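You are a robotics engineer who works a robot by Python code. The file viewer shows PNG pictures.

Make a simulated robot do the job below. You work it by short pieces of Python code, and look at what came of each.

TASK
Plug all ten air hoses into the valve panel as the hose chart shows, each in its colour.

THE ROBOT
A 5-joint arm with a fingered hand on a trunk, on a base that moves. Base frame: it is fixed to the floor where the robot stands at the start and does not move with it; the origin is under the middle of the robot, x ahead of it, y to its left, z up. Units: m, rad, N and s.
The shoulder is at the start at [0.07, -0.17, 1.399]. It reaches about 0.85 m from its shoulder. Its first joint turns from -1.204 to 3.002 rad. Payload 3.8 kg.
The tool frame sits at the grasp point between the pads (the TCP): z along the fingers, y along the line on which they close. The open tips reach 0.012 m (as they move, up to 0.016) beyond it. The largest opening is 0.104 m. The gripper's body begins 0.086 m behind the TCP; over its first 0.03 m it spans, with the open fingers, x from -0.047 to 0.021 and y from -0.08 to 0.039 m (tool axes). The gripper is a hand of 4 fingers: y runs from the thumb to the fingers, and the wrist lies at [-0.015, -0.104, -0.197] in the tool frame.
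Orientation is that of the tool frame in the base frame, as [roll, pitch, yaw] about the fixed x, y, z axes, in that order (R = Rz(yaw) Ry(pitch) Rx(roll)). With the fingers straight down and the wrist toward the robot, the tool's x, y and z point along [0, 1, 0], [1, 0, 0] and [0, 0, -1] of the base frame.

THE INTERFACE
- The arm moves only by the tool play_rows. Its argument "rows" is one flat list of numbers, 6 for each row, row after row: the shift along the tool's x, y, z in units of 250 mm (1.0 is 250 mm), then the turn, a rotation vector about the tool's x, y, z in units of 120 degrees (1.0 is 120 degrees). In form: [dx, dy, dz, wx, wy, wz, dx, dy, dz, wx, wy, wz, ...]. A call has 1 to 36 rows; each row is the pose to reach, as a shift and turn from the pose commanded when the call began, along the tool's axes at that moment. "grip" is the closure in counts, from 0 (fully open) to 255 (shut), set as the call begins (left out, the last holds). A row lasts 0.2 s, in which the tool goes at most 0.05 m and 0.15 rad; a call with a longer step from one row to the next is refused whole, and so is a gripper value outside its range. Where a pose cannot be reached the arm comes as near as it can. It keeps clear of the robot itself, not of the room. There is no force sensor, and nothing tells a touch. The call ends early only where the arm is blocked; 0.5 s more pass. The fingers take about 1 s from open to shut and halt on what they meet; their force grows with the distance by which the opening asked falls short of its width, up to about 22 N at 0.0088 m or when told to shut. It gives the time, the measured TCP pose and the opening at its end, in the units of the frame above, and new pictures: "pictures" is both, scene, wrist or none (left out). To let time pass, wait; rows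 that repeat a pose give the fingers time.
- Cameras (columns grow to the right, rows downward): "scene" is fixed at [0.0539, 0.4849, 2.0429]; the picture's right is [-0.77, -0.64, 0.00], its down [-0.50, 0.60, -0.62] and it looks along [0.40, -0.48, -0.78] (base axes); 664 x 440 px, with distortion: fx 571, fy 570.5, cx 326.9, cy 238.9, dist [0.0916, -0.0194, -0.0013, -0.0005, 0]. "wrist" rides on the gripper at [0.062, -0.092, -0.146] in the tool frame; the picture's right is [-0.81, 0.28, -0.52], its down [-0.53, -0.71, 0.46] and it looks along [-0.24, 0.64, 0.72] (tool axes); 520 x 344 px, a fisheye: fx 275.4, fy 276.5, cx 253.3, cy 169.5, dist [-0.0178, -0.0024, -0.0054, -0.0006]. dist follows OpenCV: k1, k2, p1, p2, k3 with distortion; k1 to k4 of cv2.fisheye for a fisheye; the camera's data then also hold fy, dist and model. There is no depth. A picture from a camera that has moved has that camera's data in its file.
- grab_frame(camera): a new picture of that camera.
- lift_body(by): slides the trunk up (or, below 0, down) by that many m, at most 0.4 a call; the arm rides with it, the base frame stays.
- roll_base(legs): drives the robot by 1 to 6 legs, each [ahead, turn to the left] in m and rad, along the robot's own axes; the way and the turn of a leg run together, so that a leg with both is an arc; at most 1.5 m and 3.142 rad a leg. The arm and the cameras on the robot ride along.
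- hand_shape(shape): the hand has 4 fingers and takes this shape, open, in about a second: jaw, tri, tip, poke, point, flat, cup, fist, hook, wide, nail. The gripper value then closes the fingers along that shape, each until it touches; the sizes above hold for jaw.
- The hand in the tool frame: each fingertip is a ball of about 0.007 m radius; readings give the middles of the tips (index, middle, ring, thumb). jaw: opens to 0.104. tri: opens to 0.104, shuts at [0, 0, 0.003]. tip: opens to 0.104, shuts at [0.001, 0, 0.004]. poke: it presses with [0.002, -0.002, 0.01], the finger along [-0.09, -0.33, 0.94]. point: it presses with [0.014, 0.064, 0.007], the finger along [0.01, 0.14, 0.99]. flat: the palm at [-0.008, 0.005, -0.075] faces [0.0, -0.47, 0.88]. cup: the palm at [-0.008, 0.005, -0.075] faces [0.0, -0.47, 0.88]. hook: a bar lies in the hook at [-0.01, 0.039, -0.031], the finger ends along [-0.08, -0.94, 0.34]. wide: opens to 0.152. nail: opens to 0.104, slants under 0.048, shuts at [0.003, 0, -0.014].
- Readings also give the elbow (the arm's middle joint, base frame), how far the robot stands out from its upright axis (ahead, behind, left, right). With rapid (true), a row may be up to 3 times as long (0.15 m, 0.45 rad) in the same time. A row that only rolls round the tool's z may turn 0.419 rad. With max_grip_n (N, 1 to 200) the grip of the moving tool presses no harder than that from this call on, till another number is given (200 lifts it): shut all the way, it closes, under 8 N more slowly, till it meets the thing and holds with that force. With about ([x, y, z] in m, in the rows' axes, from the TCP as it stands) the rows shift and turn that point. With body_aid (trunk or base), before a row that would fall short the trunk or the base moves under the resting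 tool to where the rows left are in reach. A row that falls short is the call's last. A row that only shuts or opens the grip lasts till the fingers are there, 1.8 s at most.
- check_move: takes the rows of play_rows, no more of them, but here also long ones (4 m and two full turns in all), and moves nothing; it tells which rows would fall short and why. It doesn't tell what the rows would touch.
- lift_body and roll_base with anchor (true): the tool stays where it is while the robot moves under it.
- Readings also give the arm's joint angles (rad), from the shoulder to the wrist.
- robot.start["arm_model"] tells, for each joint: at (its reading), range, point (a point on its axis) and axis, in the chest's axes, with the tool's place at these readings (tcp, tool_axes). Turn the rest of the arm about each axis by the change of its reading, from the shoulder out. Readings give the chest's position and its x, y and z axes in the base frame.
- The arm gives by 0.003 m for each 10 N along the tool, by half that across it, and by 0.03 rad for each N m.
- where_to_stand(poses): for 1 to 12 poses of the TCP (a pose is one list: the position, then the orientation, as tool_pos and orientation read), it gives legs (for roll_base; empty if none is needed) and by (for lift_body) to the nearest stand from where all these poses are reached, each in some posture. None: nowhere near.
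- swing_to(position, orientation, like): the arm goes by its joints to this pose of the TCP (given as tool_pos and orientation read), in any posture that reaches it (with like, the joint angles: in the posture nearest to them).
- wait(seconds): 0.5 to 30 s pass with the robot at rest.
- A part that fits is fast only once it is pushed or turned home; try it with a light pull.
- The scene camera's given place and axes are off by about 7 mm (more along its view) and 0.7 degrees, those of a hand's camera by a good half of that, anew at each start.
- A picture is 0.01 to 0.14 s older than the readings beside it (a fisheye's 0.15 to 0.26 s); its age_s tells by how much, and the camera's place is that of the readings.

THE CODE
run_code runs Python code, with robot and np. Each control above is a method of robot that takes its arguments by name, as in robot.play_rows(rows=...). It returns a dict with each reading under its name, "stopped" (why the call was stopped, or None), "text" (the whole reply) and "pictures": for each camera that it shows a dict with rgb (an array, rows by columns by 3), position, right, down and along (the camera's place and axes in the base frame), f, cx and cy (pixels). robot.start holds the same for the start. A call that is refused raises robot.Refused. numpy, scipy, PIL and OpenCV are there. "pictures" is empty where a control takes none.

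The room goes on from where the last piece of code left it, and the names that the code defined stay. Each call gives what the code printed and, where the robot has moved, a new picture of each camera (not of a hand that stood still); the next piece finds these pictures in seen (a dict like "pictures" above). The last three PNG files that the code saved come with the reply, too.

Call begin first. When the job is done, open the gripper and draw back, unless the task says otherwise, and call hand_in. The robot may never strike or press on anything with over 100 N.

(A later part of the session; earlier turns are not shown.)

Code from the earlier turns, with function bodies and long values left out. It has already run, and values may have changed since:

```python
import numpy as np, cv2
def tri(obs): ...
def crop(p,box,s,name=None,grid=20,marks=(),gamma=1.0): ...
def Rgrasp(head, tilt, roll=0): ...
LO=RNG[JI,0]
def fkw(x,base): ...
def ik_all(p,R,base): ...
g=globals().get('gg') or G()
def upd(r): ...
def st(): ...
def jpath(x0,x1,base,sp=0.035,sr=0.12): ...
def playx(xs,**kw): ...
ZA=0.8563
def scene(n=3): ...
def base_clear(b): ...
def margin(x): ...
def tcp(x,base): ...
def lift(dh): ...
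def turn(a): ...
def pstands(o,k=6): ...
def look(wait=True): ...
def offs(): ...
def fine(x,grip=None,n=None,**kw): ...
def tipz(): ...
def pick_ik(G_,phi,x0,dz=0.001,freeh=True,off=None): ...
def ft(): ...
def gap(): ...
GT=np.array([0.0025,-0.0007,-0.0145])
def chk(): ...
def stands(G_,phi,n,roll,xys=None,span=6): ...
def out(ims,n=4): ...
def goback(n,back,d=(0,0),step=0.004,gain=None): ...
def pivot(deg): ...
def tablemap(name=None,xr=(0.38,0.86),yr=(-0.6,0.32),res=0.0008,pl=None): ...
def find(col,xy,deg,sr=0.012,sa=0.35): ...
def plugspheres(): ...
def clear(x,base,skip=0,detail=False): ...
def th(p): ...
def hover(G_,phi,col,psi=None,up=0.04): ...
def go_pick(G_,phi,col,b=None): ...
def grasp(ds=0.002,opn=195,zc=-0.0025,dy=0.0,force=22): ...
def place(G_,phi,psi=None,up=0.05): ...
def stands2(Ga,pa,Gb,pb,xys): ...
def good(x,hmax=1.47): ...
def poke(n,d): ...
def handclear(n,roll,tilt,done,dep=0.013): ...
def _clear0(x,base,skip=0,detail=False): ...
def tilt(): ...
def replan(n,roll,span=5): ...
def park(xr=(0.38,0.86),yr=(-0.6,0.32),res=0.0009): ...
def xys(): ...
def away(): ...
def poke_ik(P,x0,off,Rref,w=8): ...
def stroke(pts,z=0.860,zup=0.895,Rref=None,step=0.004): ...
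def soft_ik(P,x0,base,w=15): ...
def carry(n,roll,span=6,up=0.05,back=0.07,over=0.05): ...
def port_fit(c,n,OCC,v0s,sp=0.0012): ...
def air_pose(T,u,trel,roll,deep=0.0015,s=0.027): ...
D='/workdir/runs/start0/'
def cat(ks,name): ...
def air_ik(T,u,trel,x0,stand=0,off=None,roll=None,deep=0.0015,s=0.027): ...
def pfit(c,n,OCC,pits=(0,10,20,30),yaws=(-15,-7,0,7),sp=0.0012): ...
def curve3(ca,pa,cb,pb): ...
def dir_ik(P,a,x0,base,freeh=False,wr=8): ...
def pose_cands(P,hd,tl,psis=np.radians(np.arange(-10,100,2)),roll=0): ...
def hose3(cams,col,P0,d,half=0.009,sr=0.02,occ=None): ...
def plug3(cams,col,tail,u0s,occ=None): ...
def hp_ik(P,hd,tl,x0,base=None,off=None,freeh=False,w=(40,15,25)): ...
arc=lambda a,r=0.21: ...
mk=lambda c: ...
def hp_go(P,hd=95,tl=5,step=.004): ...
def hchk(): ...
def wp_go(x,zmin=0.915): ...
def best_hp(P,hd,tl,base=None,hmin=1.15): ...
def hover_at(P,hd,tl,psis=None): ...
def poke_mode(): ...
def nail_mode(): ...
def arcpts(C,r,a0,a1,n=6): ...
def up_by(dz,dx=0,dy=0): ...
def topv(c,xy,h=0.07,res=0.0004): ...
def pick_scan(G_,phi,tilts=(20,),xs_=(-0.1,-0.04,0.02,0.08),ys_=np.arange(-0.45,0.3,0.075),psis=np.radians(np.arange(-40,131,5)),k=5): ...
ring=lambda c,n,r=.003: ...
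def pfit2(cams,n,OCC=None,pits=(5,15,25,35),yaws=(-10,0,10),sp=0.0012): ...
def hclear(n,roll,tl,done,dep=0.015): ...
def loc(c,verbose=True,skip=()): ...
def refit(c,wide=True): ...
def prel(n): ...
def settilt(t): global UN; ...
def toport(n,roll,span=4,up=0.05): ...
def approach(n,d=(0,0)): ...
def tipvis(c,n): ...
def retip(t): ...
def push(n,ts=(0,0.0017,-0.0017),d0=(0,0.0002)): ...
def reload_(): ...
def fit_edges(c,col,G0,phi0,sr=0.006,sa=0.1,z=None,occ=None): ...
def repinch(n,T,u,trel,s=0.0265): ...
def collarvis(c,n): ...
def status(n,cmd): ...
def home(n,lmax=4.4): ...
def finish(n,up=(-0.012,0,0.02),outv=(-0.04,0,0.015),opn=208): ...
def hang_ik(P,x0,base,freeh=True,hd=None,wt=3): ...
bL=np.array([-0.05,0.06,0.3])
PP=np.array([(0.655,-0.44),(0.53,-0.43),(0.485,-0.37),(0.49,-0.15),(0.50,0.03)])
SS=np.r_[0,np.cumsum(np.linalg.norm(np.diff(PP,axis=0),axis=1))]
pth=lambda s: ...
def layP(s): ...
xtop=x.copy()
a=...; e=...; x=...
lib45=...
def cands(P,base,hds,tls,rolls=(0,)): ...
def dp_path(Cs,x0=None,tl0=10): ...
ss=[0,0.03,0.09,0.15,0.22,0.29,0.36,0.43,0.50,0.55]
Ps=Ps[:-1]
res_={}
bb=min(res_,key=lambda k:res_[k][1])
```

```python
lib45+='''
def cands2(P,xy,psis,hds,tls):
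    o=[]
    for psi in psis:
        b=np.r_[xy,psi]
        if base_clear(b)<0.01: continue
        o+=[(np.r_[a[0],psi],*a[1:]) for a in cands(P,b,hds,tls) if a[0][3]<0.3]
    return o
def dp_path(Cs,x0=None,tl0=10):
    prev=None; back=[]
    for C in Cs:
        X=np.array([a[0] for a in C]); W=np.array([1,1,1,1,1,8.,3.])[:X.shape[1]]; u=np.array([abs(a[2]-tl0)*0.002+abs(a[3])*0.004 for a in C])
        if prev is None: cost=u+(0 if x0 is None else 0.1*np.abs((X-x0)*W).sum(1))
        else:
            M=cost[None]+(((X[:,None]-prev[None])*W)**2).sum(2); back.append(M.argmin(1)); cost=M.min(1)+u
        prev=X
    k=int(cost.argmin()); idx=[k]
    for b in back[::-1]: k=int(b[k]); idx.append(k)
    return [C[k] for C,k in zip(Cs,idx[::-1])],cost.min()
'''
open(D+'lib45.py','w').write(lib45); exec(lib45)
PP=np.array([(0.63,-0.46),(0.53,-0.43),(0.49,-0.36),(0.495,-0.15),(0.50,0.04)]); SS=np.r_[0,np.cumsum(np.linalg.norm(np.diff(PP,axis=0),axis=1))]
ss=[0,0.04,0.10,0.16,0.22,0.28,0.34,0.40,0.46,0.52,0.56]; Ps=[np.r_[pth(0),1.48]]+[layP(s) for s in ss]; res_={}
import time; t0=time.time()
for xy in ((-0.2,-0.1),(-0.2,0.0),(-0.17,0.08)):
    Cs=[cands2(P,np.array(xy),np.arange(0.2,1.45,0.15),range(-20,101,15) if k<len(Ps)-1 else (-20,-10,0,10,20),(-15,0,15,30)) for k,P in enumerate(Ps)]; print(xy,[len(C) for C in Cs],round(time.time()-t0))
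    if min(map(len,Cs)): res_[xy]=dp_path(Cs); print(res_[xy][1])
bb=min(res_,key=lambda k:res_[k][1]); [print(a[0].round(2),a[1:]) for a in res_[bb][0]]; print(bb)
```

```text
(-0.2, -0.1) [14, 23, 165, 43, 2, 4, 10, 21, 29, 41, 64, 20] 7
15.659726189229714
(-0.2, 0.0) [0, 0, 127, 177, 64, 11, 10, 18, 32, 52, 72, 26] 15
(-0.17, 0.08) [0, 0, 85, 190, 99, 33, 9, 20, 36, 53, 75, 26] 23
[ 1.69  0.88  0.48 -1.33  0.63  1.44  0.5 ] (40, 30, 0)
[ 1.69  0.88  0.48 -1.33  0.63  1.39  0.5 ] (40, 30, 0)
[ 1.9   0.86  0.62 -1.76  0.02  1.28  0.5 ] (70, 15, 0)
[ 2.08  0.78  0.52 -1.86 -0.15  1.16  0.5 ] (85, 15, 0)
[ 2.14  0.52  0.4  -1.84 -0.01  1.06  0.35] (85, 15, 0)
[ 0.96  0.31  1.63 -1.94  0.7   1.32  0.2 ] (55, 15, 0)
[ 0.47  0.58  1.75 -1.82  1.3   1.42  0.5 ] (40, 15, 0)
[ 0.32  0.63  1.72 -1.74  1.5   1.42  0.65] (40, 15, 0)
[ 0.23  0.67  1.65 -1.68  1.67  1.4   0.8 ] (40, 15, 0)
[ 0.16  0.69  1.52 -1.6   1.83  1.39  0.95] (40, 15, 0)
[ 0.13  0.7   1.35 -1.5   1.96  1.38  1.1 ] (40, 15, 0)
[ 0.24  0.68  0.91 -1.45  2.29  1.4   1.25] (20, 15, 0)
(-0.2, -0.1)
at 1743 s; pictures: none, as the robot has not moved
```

```python
_LO=LO.copy(); LO=LO+np.array([0,0,0,0.05,0])
for xy,ps0,ps1 in (((-0.08,-0.05),0.3,1.0),((-0.05,0.0),0.3,1.0)):
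    x=np.array([0.89,0.8,2.11,-1.9,-0.76,1.48]); SEQ=[]
    for k,P in enumerate([np.r_[pth(0),1.49]]+[layP(s) for s in np.arange(0,0.561,0.035)]):
        t=np.clip((k-7)/9,0,1); b=np.r_[xy,ps0+(ps1-ps0)*t]; x,e,a=hang_ik(P,x,b,False,hd=np.radians(60-50*t),wt=1); SEQ.append((x.copy(),b[2],P))
        if k%2==0 or k==17: print(P.round(2),x.round(2),round(b[2],2),e,a,round(clear(x,b,4),3))
    print([ (round(clear(v,g.base),2),round(tcp(v,g.base)[2],2),round(np.degrees(np.arcsin(fkw(v,g.base)[1][2,1])))) for v in jpath(g.x,np.r_[SEQ[0][0][:5],g.x[5]],g.base,0.12,0.5)])
LO=_LO
```

```text
[ 0.63 -0.46  1.49] [ 1.43  0.76  0.97 -1.8   0.08  1.48] 0.3 0.1 [ 0. -3. 60.] 0.169
[ 0.55 -0.44  1.4 ] [ 0.74  0.88  1.77 -1.93 -0.08  1.48] 0.3 2.1 [  5. -38.  76.] 0.203
[ 0.5  -0.39  1.33] [ 0.41  0.88  2.08 -1.93  0.07  1.48] 0.3 2.9 [  6. -43.  84.] 0.192
[ 0.49 -0.32  1.26] [ 0.31  0.73  2.15 -1.93  0.39  1.48] 0.3 2.5 [  8. -25.  76.] 0.156
[ 0.49 -0.25  1.19] [ 0.2   0.64  2.1  -1.93  0.92  1.48] 0.38 1.1 [ 5. -5. 57.] 0.136
[ 0.49 -0.18  1.12] [ 0.06  0.62  2.03 -1.9   1.38  1.48] 0.53 0.1 [-0.  3. 44.] 0.132
[ 0.5  -0.11  1.05] [-0.06  0.58  1.91 -1.76  1.76  1.48] 0.69 1.0 [-4. 10. 36.] 0.127
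[ 0.5  -0.04  0.98] [ 0.18  0.47  1.42 -1.93  1.88  1.48] 0.84 1.3 [-6. -7. 18.] 0.093
[0.5  0.03 0.91] [ 0.43  0.42  0.75 -1.75  2.07  1.48] 1.0 0.6 [ -2. -13.   7.] 0.081
[0.5  0.04 0.88] [ 0.49  0.39  0.55 -1.54  2.13  1.48] 1.0 1.3 [ -6. -10.   5.] 0.066
[(np.float64(0.1), np.float64(1.17), 4), (np.float64(0.13), np.float64(1.22), 8), (np.float64(0.15), np.float64(1.28), 9), (np.float64(0.17), np.float64(1.35), 7), (np.float64(0.19), np.float64(1.42), 4), (np.float64(0.2), np.float64(1.48), 0)]
[ 0.63 -0.46  1.49] [ 1.41  0.85  1.   -1.81 -0.03  1.48] 0.3 0.1 [ 0. -8. 60.] 0.168
[ 0.55 -0.44  1.4 ] [ 0.63  1.01  1.79 -1.93 -0.1   1.48] 0.3 1.7 [  3. -47.  73.] 0.227
[ 0.5  -0.39  1.33] [ 0.24  1.06  2.11 -1.93  0.11  1.48] 0.3 2.5 [  4. -54.  82.] 0.199
[ 0.49 -0.32  1.26] [ 0.16  0.89  2.2  -1.93  0.33  1.48] 0.3 2.5 [  6. -39.  80.] 0.161
[ 0.49 -0.25  1.19] [ 0.06  0.78  2.18 -1.93  0.78  1.48] 0.38 1.9 [  7. -20.  66.] 0.144
[ 0.49 -0.18  1.12] [-0.09  0.74  2.11 -1.93  1.4   1.48] 0.53 1.1 [ 5. -4. 45.] 0.137
[ 0.5  -0.11  1.05] [-0.12  0.64  1.94 -1.92  1.74  1.48] 0.69 0.0 [-0. -0. 32.] 0.135
[ 0.5  -0.04  0.98] [-0.03  0.53  1.63 -1.93  1.95  1.48] 0.84 0.4 [-2. -4. 21.] 0.111
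[0.5  0.03 0.91] [ 0.1   0.46  1.23 -1.81  2.21  1.48] 1.0 0.1 [-0. -4. 10.] 0.089
[0.5  0.04 0.88] [ 0.26  0.41  0.88 -1.7   2.12  1.48] 1.0 0.3 [ -1. -11.   9.] 0.066
[(np.float64(0.1), np.float64(1.17), 5), (np.float64(0.14), np.float64(1.22), 9), (np.float64(0.16), np.float64(1.29), 10), (np.float64(0.18), np.float64(1.36), 8), (np.float64(0.2), np.float64(1.43), 5), (np.float64(0.21), np.float64(1.48), 0)]
at 1743 s; pictures: none, as the robot has not moved
```

```python
lift(1.48-g.x[5]); playx(jpath(g.x,np.r_[SEQ[0][0][:5],g.x[5]],g.base,0.015,0.06)); chk(); upd(robot.wait(seconds=3))
upd(robot.roll_base(legs=[[0,-0.137],[0.40,0],[0,0.14]])); chk(); upd(robot.wait(seconds=8)); st(); c=look(); S=scene()
```

```text
p [ 0.6357 -0.4594  1.4752] rpy [179.8   8.1  60.8] x [ 1.408   0.85    0.997  -1.806  -0.031   1.4788] base [-0.045  0.001  0.307] w 0.0068
at 1770 s; pictures: scene, wrist
```

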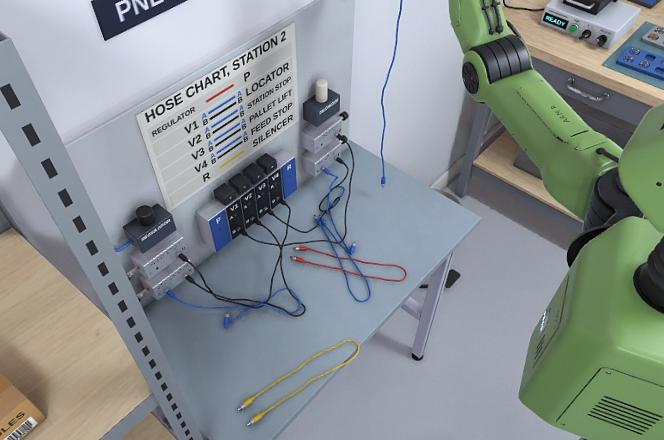

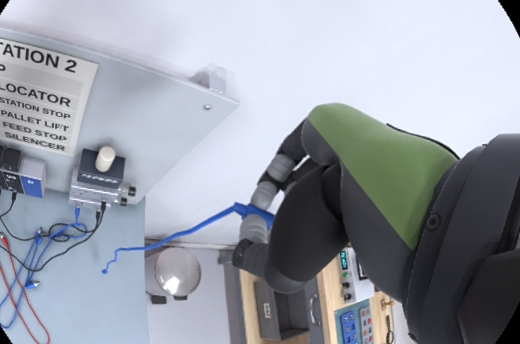

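```python
def seq_go(ks):
    for k in ks:
        x,psi,P=SEQ[k]
        if abs(psi-g.base[2])>0.02:
            xm=(g.x+np.r_[x[:5],g.x[5]])/2; playx(jpath(g.x,xm,g.base,0.012,0.06)); turn(psi-g.base[2])
        playx(jpath(g.x,np.r_[x[:5],g.x[5]],g.base,0.012,0.06)); chk()
    print(tcp(g.x,g.base).round(3),round(gap(),4))
ims=[]
for ks in ((1,2),(3,4),(5,6,7)):
    seq_go(ks); ims.append(crop(scene(),(310,130,470,330),3,gamma=.8))
out(ims)
```

```text
[ 0.556 -0.43   1.399] 0.0191
[ 0.513 -0.381  1.328] 0.0191
[ 0.498 -0.281  1.223] 0.0191
at 1782 s; pictures: scene, wrist, o112.png
```

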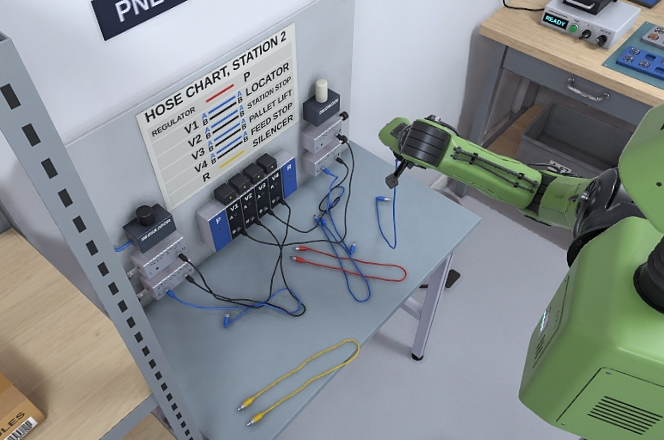

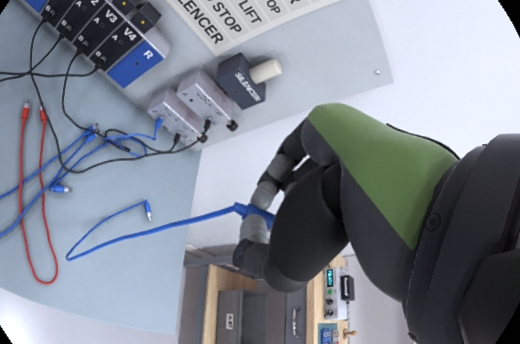

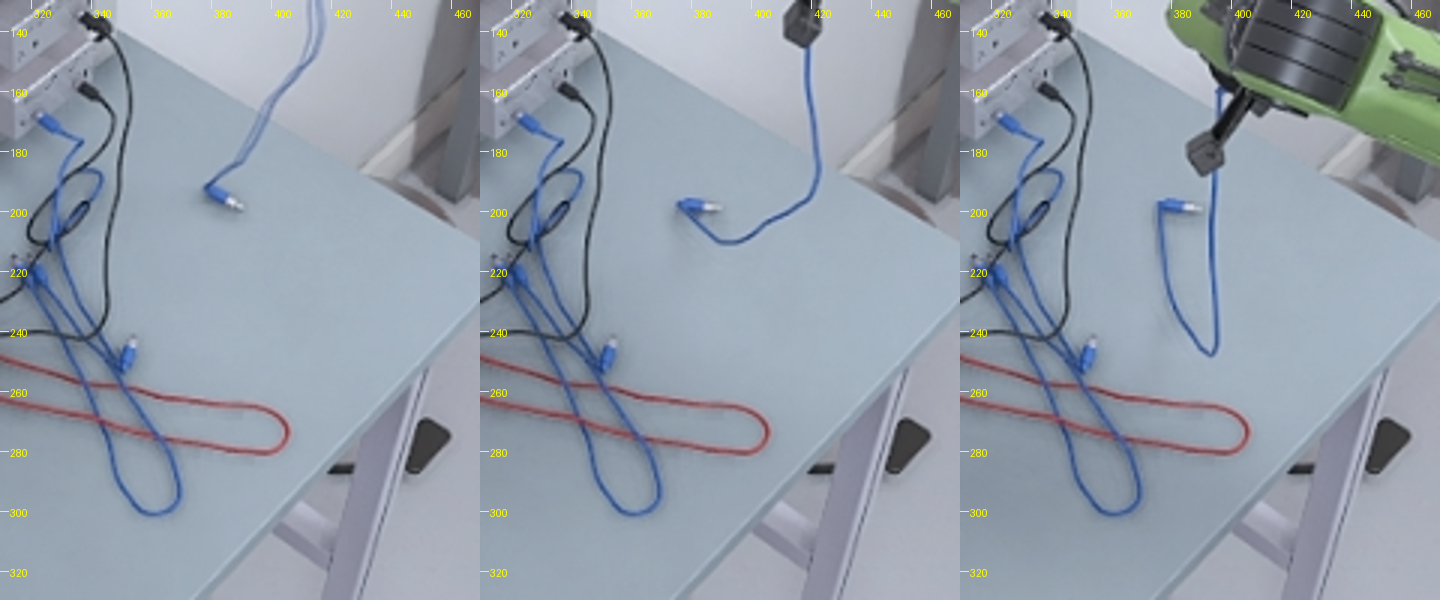

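```python
seq_go((6,5)); ims=[]
for k in range(3):
    upd(robot.roll_base(legs=[[-0.07 if k==0 else -0.05,0]])); chk(); ims.append(crop(scene(),(340,150,480,290),3.5,gamma=.8))
out(ims); print(tcp(g.x,g.base))
```

```text
[ 0.497 -0.35   1.293] 0.0211
[ 0.3328 -0.4009  1.2936]
at 1791 s; pictures: scene, wrist, o113.png
```

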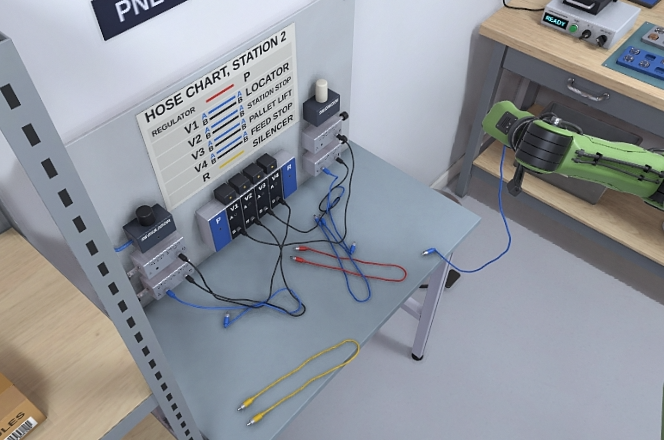

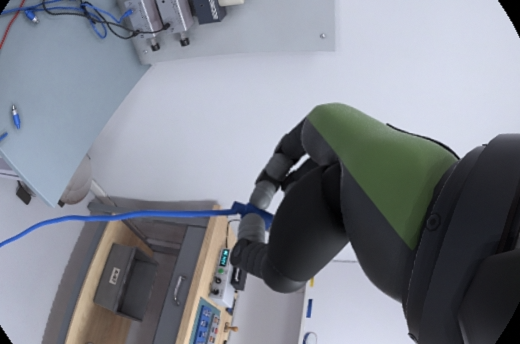

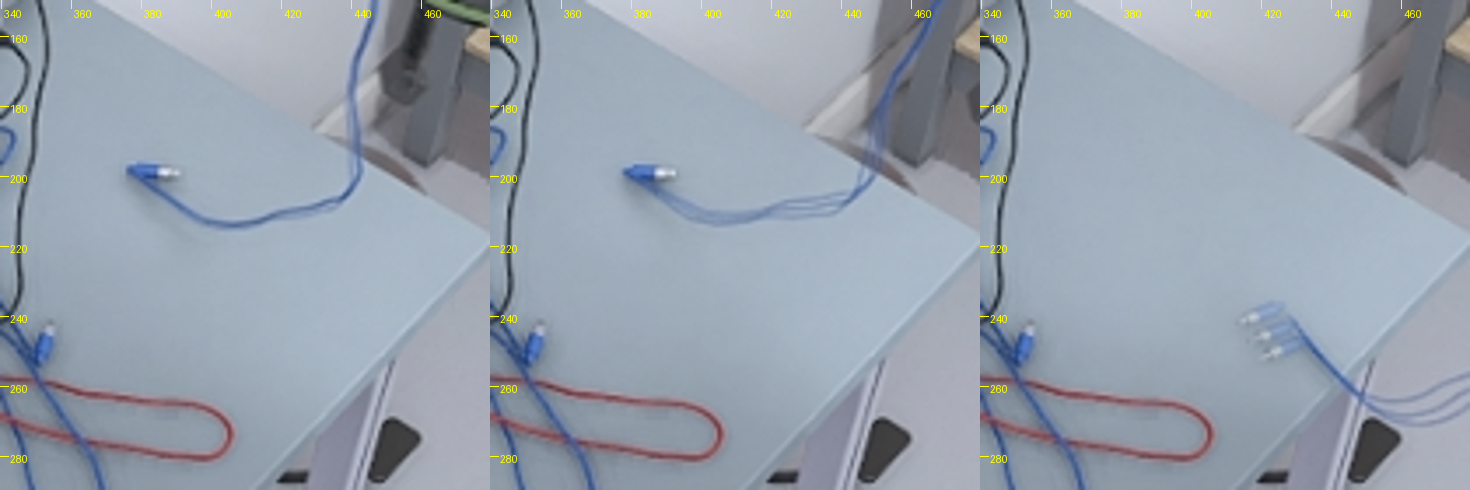

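```python
upd(robot.roll_base(legs=[[0.17,0]])); chk(); upd(robot.wait(seconds=2)); S=scene(); c=look(); out([crop(S,(340,150,520,330),3.5,gamma=.8)]); st()
```

```text
p [ 0.4971 -0.3617  1.2865] rpy [172.2  49.2  77.7] x [ 0.141  1.016  2.206 -1.927  0.227  1.479] base [-0.0491  0.0039  0.307 ] w 0.0073
at 1797 s; pictures: scene, wrist, o114.png
```

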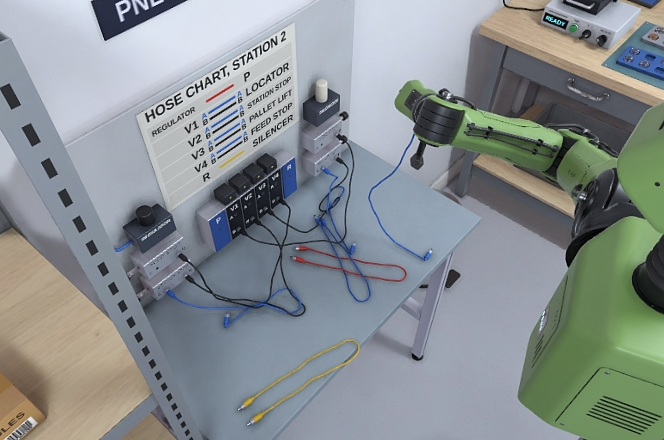

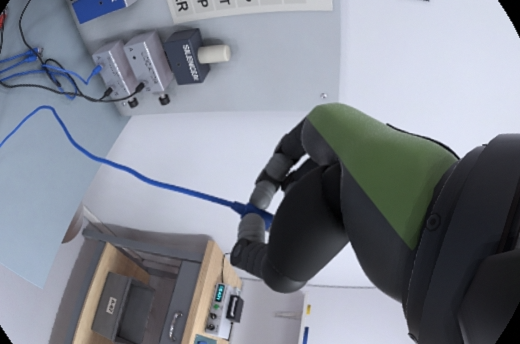

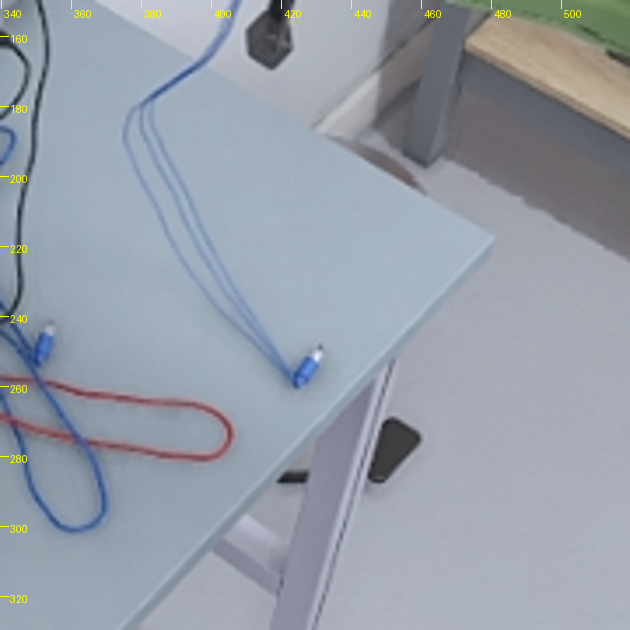

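```python
seq_go((4,3,2)); x,e,a=hang_ik(np.array([0.58,-0.45,1.47]),g.x,g.base,False,hd=np.radians(60),wt=1); playx(jpath(g.x,x,g.base,0.012,0.06))
x,e,a=hang_ik(np.array([0.635,-0.46,1.485]),SEQ[0][0],g.base,False,hd=np.radians(60),wt=1); playx(jpath(g.x,np.r_[x[:5],g.x[5]],g.base,0.008,0.05)); chk()
upd(robot.wait(seconds=15)); c=look(); S=scene(); out([crop(S,(350,150,420,220),7,gamma=.8),crop(c,(70,230,140,300),7,gamma=.8)]); print(tcp(g.x,g.base))
```

```text
[ 0.552 -0.428  1.398] 0.0209
[ 0.6347 -0.4599  1.4834]
at 1825 s; pictures: scene, wrist, o115.png
```

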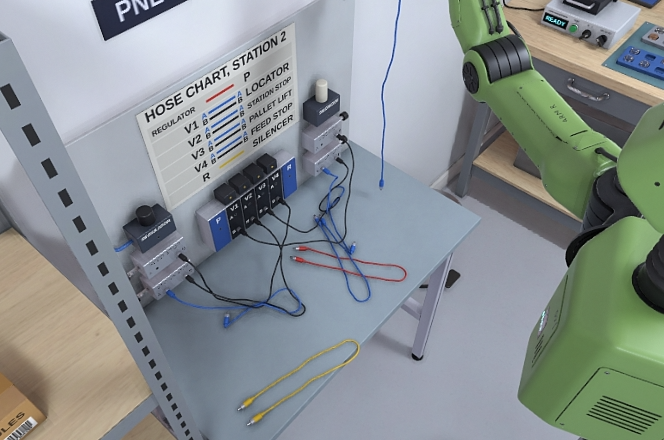

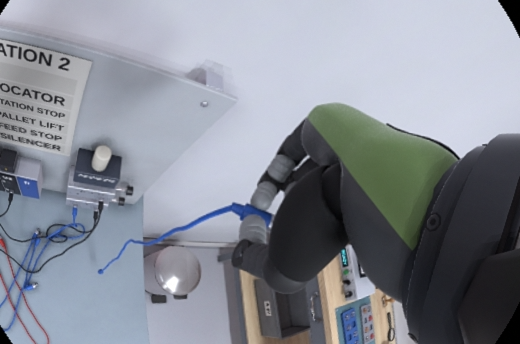

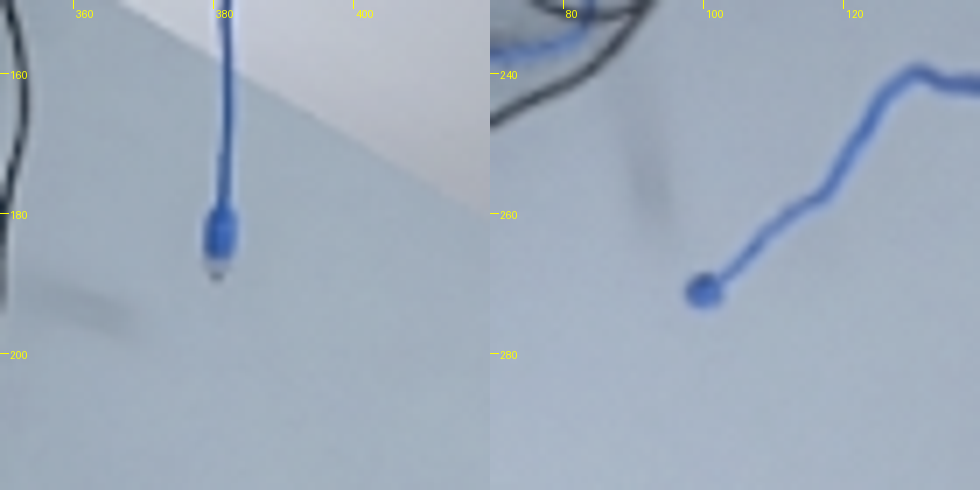

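```python
Pb,r=tri([(c,(100,271)),(S,(381,183))]); print(Pb,r); z0=tcp(g.x,g.base)[2]-(Pb[2]-0.026-0.85); print(z0)
def hang_line(Pa,Pb_,n,hd=60,step=0.006):
    x=g.x; xs=[]
    for t in np.linspace(0,1,n+1)[1:]:
        y,e,a=hang_ik(np.array(Pa)+(np.array(Pb_)-Pa)*t,x,g.base,False,hd=np.radians(hd),wt=1); xs+=jpath(x,y,g.base,step,0.05); x=y
    playx(xs); chk()
LO=_LO+np.array([0,0,0,0.05,0]); P0=tcp(g.x,g.base); P1=np.array([0.645,-0.46,z0+0.006]); hang_line(P0,P1,2,step=0.004); upd(robot.wait(seconds=3))
P2=np.array([0.575,-0.45,z0-0.014]); hang_line(P1,P2,5); S1=scene(); P3=np.array([0.52,-0.43,z0-0.05]); hang_line(P2,P3,4); LO=_LO; S2=scene()
out([crop(S_,(350,150,450,250),5,gamma=.8) for S_ in (S1,S2)])
```

```text
[ 0.6394 -0.4454  0.9165] [array([0.1, 0.1]), array([-0.1, -0. ])]
1.442929755783414
at 1837 s; pictures: scene, wrist, o116.png
```

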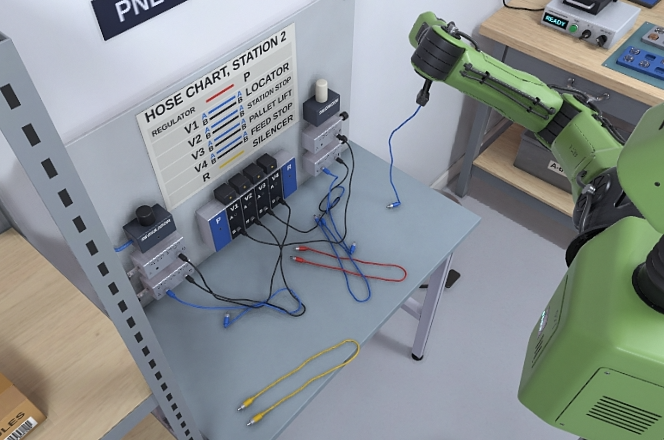

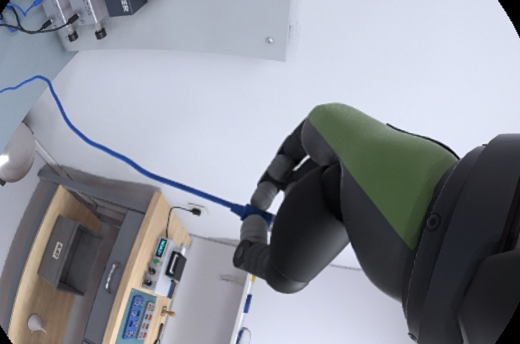

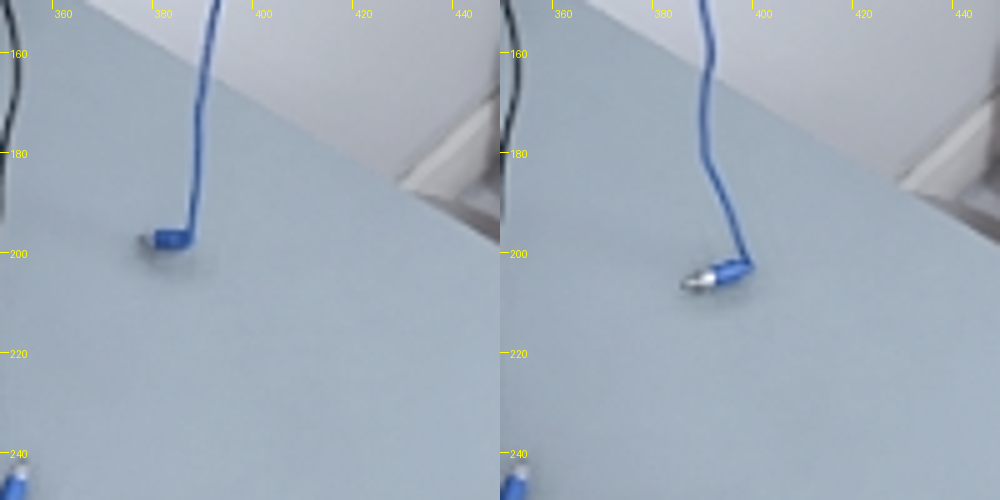

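```python
LO=_LO+np.array([0,0,0,0.05,0]); ims=[]
try:
    for P,hd,psi in (((0.46,-0.43,1.345),70,None),((0.45,-0.38,1.28),70,None),((0.48,-0.30,1.205),65,None),((0.495,-0.22,1.125),50,0.45),((0.5,-0.14,1.045),38,0.62),((0.5,-0.07,0.975),25,0.8),((0.5,-0.02,0.92),12,0.95)):
        if psi is None: hang_line(tcp(g.x,g.base),P,4,hd,step=0.01)
        else:
            x,e,a=hang_ik(np.array(P),g.x,np.r_[g.base[:2],psi],False,hd=np.radians(hd),wt=1); SEQ=[(x,psi,P)]; seq_go((0,))
        if P[2] in (1.28,1.125,0.92): ims.append(crop(scene(),(280,170,460,350),2.8,gamma=.8))
finally: LO=_LO
out(ims); st()
```

```text
[ 0.498 -0.218  1.123] 0.0207
[ 0.498 -0.146  1.046] 0.0207
[ 0.501 -0.073  0.975] 0.0207
[ 0.505 -0.01   0.921] 0.0207
p [ 0.4981 -0.0167  0.9047] rpy [-179.8    0.8   12.3] x [-0.028   0.496   1.395  -1.794   2.21    1.4803] base [-0.0432  0.0054  0.953 ] w 0.0072
at 1864 s; pictures: scene, wrist, o117.png
```

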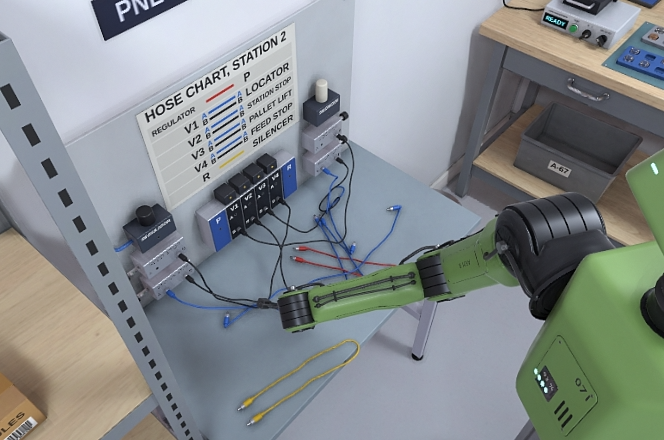

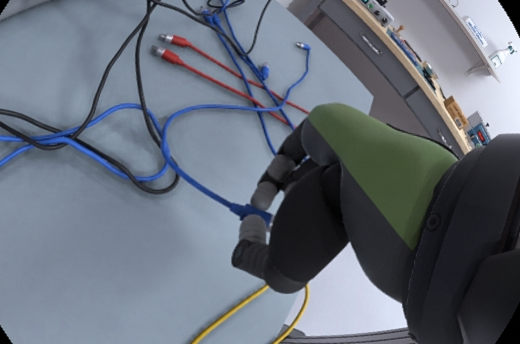

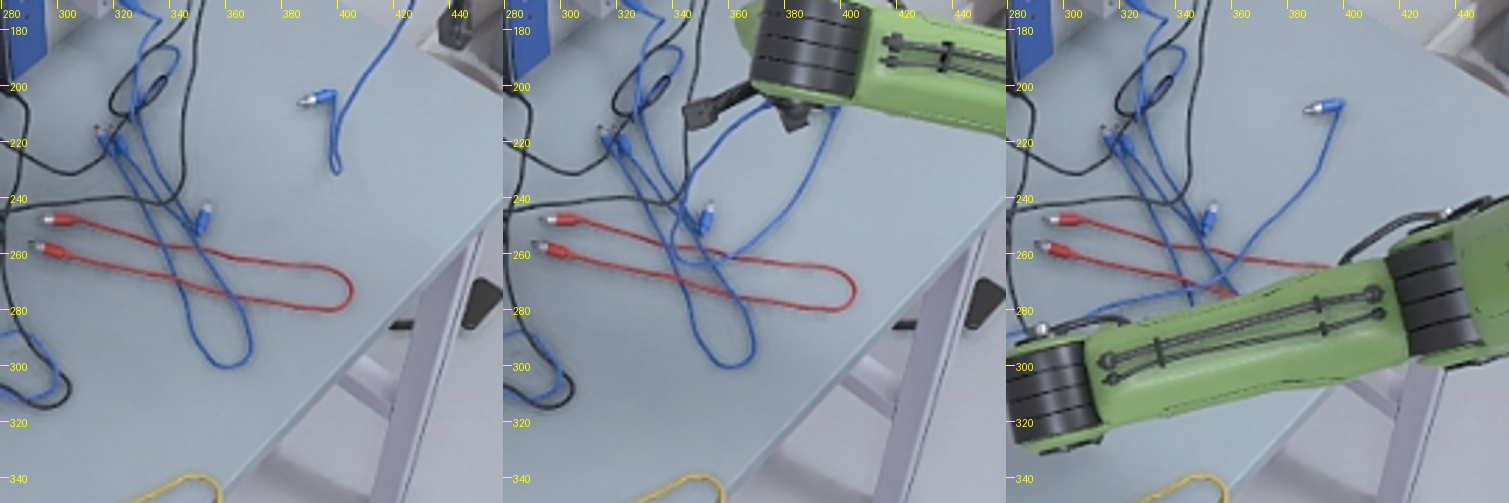

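```python
g.sp,g.sr=0.02,0.09; print(g.rev,g.tilt); place((0.51,0.055),np.radians(175),up=0.04); g.rev=False; settilt(19); park()
```

```text
True 8
move alt clear 0.040 box [ 0.51 -0.01  0.9 ] [0.51 0.06 0.93]
placed [0.8588, 0.861]
at 1880 s; pictures: scene, wrist, o118.png
```

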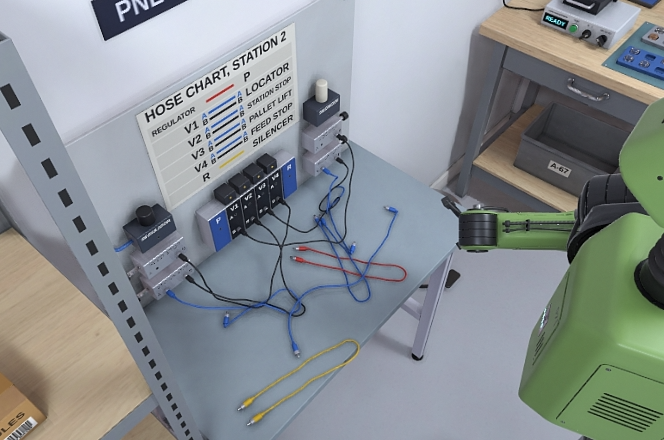

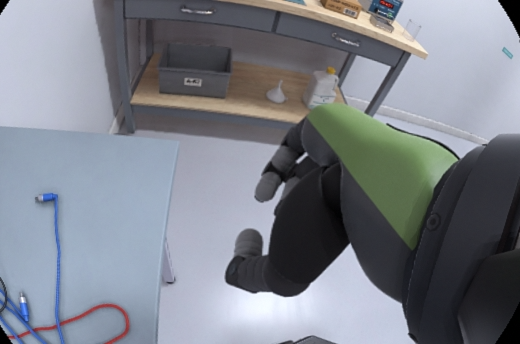

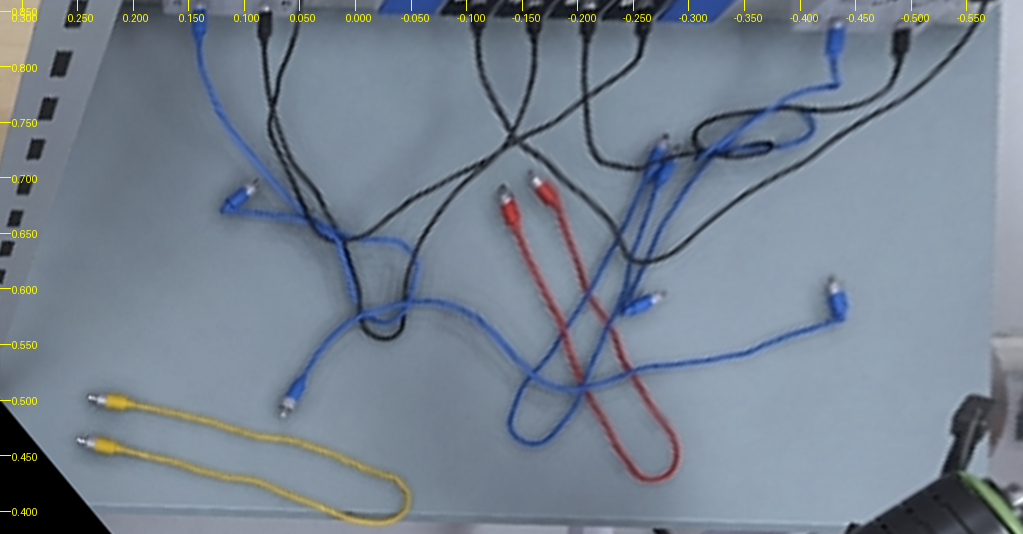

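```python
pk=find('blue',(0.59,-0.433),15)
o=stands(*pk[:2],'LOCA',-5,xys(),span=5); pstands(o)
pr=find('red',(0.668,-0.14),22); o2=stands(*pr[:2],'P',12,xys(),span=3); pstands(o2)
```

```text
blue [ 0.5864 -0.4334] 2
1.92 [ 0.09 -0.07  0.57] 0.57 [-0.46  0.74  1.46 -1.19  2.48  1.42] [ 0.2   0.81  1.32 -1.63  2.04  1.41] -5
1.97 [ 0.05 -0.15  0.7 ] 0.7 [-0.38  0.7   1.43 -1.3   2.52  1.43] [ 0.28  0.83  1.25 -1.71  2.08  1.39] -5
2.0 [ 0.05 -0.22  0.83] 0.83 [-0.4   0.66  1.5  -1.43  2.63  1.43] [ 0.23  0.8   1.2  -1.71  2.21  1.43] -5
2.06 [0.09 0.   0.48] 0.48 [-0.34  0.74  1.21 -0.98  2.34  1.44] [ 0.27  0.82  1.2  -1.5   1.93  1.4 ] -5
2.09 [ 0.09 -0.15  0.65] 0.65 [-0.5   0.72  1.67 -1.42  2.57  1.4 ] [ 0.18  0.8   1.44 -1.8   2.12  1.4 ] -5
2.09 [ 0.05 -0.07  0.61] 0.61 [-0.31  0.71  1.24 -1.11  2.42  1.44] [ 0.32  0.84  1.16 -1.58  1.98  1.39] -5
red [ 0.668  -0.1395] 20
2.07 [0.09 0.08 0.79] 0.65 [-0.44  0.76  1.51 -1.21  2.41  1.41] [ 0.37  0.56  1.34 -1.74  2.17  1.41] 12
2.12 [0.09 0.15 0.65] 0.52 [-0.36  0.76  1.4  -1.07  2.27  1.42] [ 0.41  0.56  1.34 -1.71  2.04  1.39] 12
2.13 [ 0.05 -0.07  0.96] 0.92 [-0.25  0.7   1.52 -1.47  2.41  1.38] [ 0.51  0.6   1.09 -1.74  2.31  1.4 ] 12
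2.15 [ 0.05 -0.15  1.09] 1.05 [-0.19  0.67  1.48 -1.55  2.48  1.39] [ 0.56  0.62  0.94 -1.7   2.39  1.41] 12
2.15 [0.09 0.   0.87] 0.79 [-0.41  0.73  1.63 -1.4   2.46  1.39] [ 0.36  0.56  1.28 -1.73  2.29  1.43] 12
2.27 [0.05 0.   0.92] 0.79 [-0.29  0.71  1.38 -1.27  2.41  1.42] [ 0.51  0.6   1.2  -1.78  2.2   1.38] 12
at 1880 s; pictures: none, as the robot has not moved
```

```python
settilt(21); ims=[go_pick(*pk,(0.06,-0.07,0.6))]; st(); ims+=grasp(ds=0.001,opn=200); out(ims)
```

```text
legs [[0.0, 0.08], [-0.1, 0.0], [0.0, -0.56], [0.2, 0.0], [0.0, 0.77]]
move altalt clear 0.097 box [ 0.51 -0.44  0.95] [ 0.55 -0.31  1.04]
plug [ 0.5876 -0.4335  0.8563] 12.2 moved [ 1.2 -0.1  0. ]
p [ 0.5522 -0.4365  0.8822] rpy [-179.6  -20.5    2.1] x [-0.522   0.757   1.44   -1.127   2.569   1.4712] base [ 0.0598 -0.0708  0.597 ] w 0.0282
refit [-0.8 -0.6  0. ] 2.7
down [ 0.  -0.   0.   0.2  1.8 -0. ] [0.8568, 0.859]
shut idx [  5.1   8.9 -14.6] th [  4.4 -11.9 -17.2] gap 21.0 G [  4.2  -0.4 -13.1] tilt 19.6 yaw 4.3 tip [28.6  1.5 -4.4]
priors [  3.5  -0.5 -12. ] [  3.5  -2.7 -12.1]
up idx [  5.1   8.1 -13.6] th [  3.  -11.3 -16. ] gap 19.7 G [  4.6  -1.8 -10.5] tilt 16.7 yaw 4.8 tip [29.4  0.4 -3.1]
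at 1903 s; pictures: scene, wrist, o119.png
```

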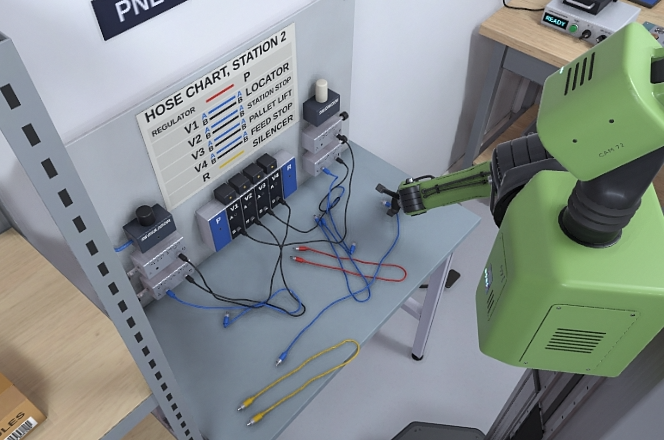

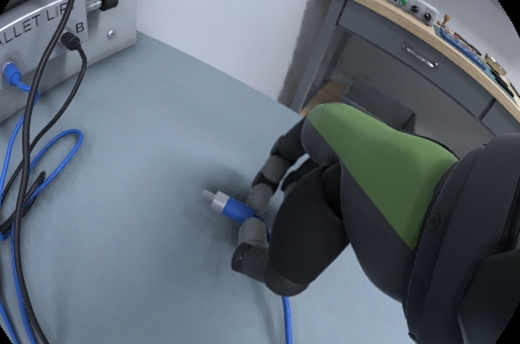

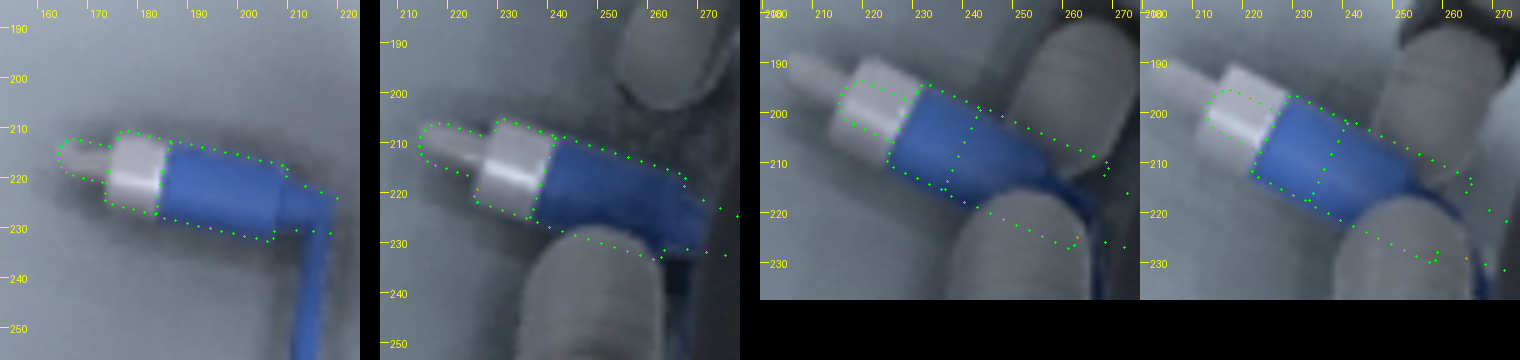

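```python
look(); x,e=pick_ik(np.array([0.565,-0.425,ZA]),np.radians(-20),np.r_[g.x[:5],g.x[5]-0.02],dz=0.001,off=offs()); print(x,e); fine(x); lift(x[5]+0.003-g.x[5]); look(); print(tipz())
g.hold=False; upd(robot.play_rows(rows=[0]*6*2,grip=200)); lift(min(0.04,1.487-g.x[5]))
g.pk=(np.array([0.573,-0.428,ZA]),np.radians(-20),'blue'); ims=[rehover()]; ims.append(topv(g.c,(0.57,-0.41),0.05,0.0003)); out(ims)
```

```text
[-0.227   0.6317  1.1774 -1.3227  2.6675  1.4582] [-0.     -0.     -0.      0.     -0.0001  0.0001]
[0.8596, 0.8601]
plug [ 0.5783 -0.4298  0.8563] -19.9 moved [ 5.3 -1.8  0. ]
at 1914 s; pictures: scene, wrist, o120.png
```

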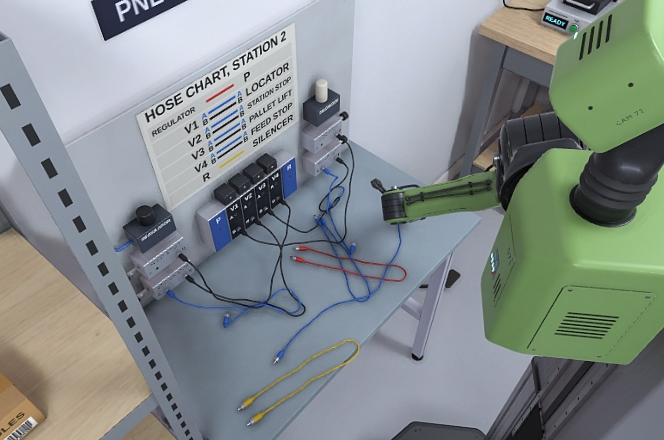

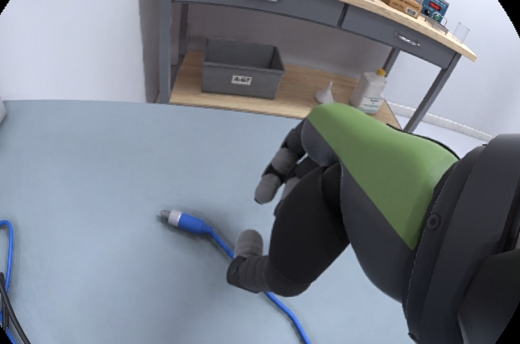

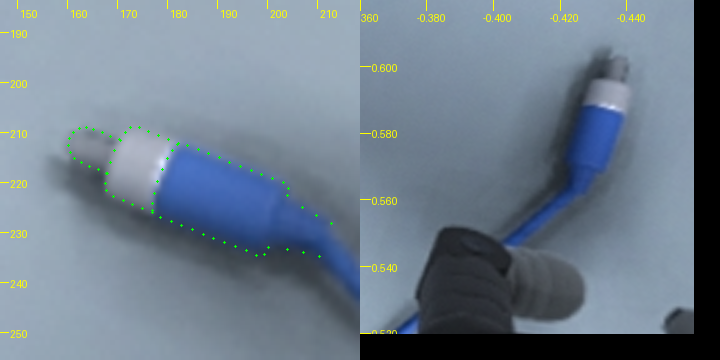

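```python
ims=grasp(ds=0.001,opn=200); out(ims)
```

```text
refit [-0.8  0.1  0. ] 2.6
down [-0.  -0.   0.   0.2  2.1 -0.1] [0.8558, 0.8574]
shut idx [  4.3   8.6 -14.5] th [  4.4 -12.3 -16.5] gap 21.0 G [  3.9  -2.5 -13.7] tilt 19.1 yaw 1.9 tip [28.5 -1.7 -5.1]
priors [  3.   -2.4 -12.3] [  3.   -2.8 -11.4]
up idx [  4.2   8.8 -13.2] th [  2.7 -12.2 -15. ] gap 21.1 G [  3.2  -2.7 -11.3] tilt 22.7 yaw 0.4 tip [27.1 -2.6 -1.2]
at 1924 s; pictures: scene, wrist, o121.png
```

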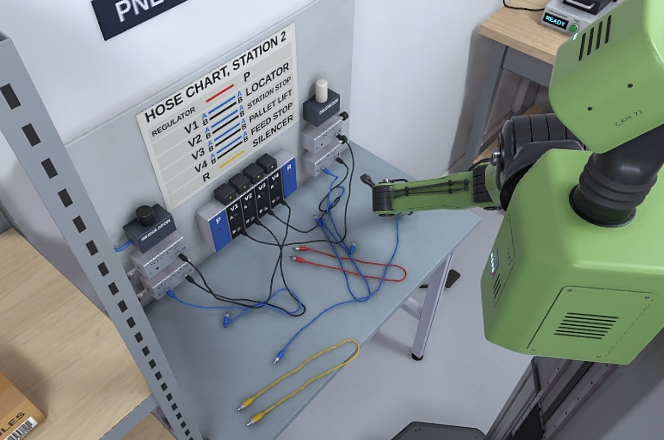

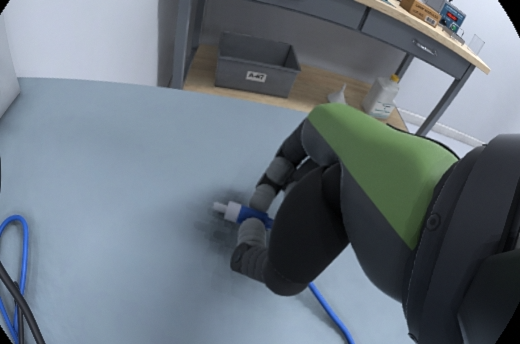

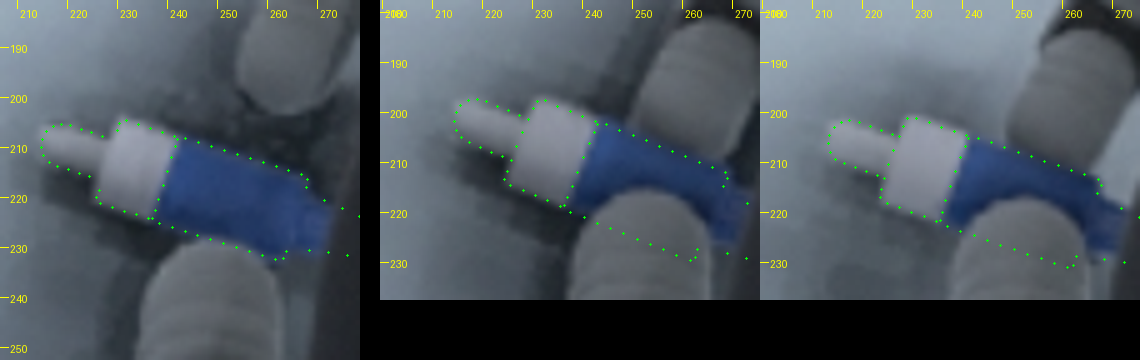

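```python
n='LOCA'; ims=toport(n,-7,span=4); out(ims)
```

```text
0.8 0.59 [ 0.1974  0.8701  1.3309 -1.619   2.0783  1.38  ] (-12, -7.0, -5.7, 0.016)
move tallat clear 0.092 box [ 0.58 -0.43  0.95] [ 0.65 -0.38  1.06]
loc 2 [ 0.6  0.2 -0.6] hand G [  3.8  -2.3 -10.4] tilt 16.2 yaw -0.2 tip [28.7 -2.4 -3.2]
tip [-51.5  -3.3   1. ] axis [1.  5.8] gap 20.1
final roll -5.0 clear 0.011 err 0.00 elbow 1.17
loc 2 [-0.2 -0.1 -0.7] hand G [  3.9  -2.4 -11. ] tilt 19.3 yaw 1.0 tip [28.4 -1.9 -2.4]
loc 1 [-0.1  0.2 -1.1] hand G [  3.5  -2.4 -10.6] tilt 20.3 yaw -0.5 tip [27.9 -2.6 -1.6]
loc: no ports
tip [-4.4  0.  -0.3] axis [0.2 0.2] gap 19.6
at 1939 s; pictures: scene, wrist, o122.png
```

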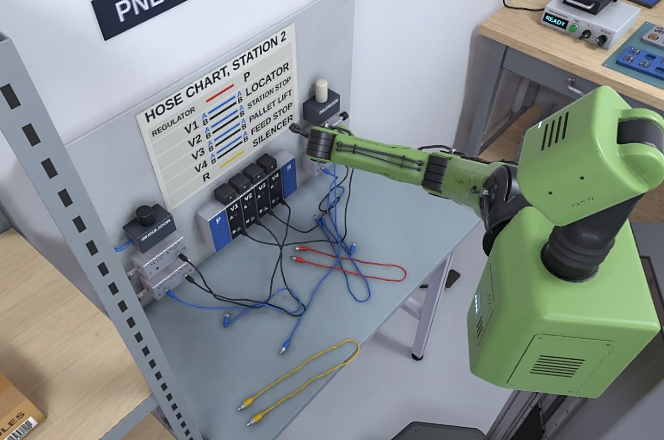

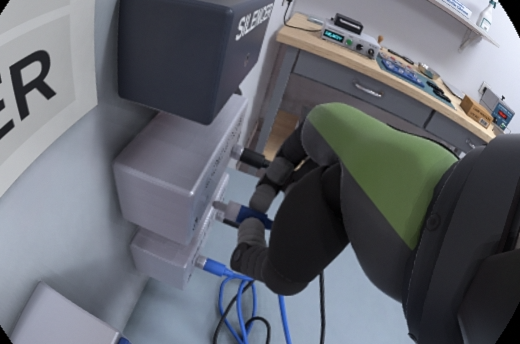

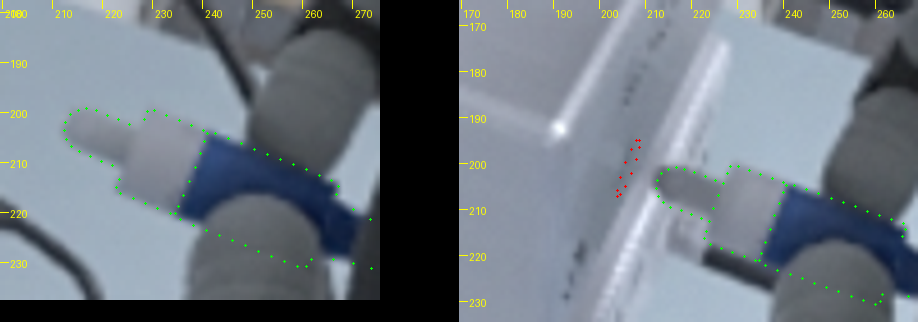

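```python
ims,ok=push(n,d0=(0.0001,0.001))
if ok: ims+=finish(n)
out(ims)
```

```text
cmd 3.8 hand [2.2 0.6 0.7] slip 1.0 side 0.0 depth 1.2 lean 0.5 gap 20.8
cmd 6.3 hand [3.7 0.9 0.6] slip 1.0 side 0.0 depth 2.7 lean 1.0 gap 20.8
cmd 9.3 hand [5.7 0.8 1.2] slip 1.7 side 0.0 depth 3.9 lean 1.5 gap 20.2
cmd 12.3 hand [ 7.4 -0.1  1.3] slip 2.8 side -1.0 depth 4.6 lean 2.2 gap 20.6
cmd 14.3 hand [10.2  0.5  1.8] slip 2.8 side -0.5 depth 7.4 lean 1.7 gap 20.6
cmd 16.3 hand [11.5  0.8  1.9] slip 2.3 side -0.5 depth 9.3 lean 2.0 gap 20.5
cmd 9.9 hand [9.6 1.  1.4] slip 0.0 side 0.0 depth 9.6 lean -0.2 gap 20.6
loc 1 [ 0.2  0.4 -0.7] LOCA depth 9.2 mm
at 1954 s; pictures: scene, wrist, o123.png
```

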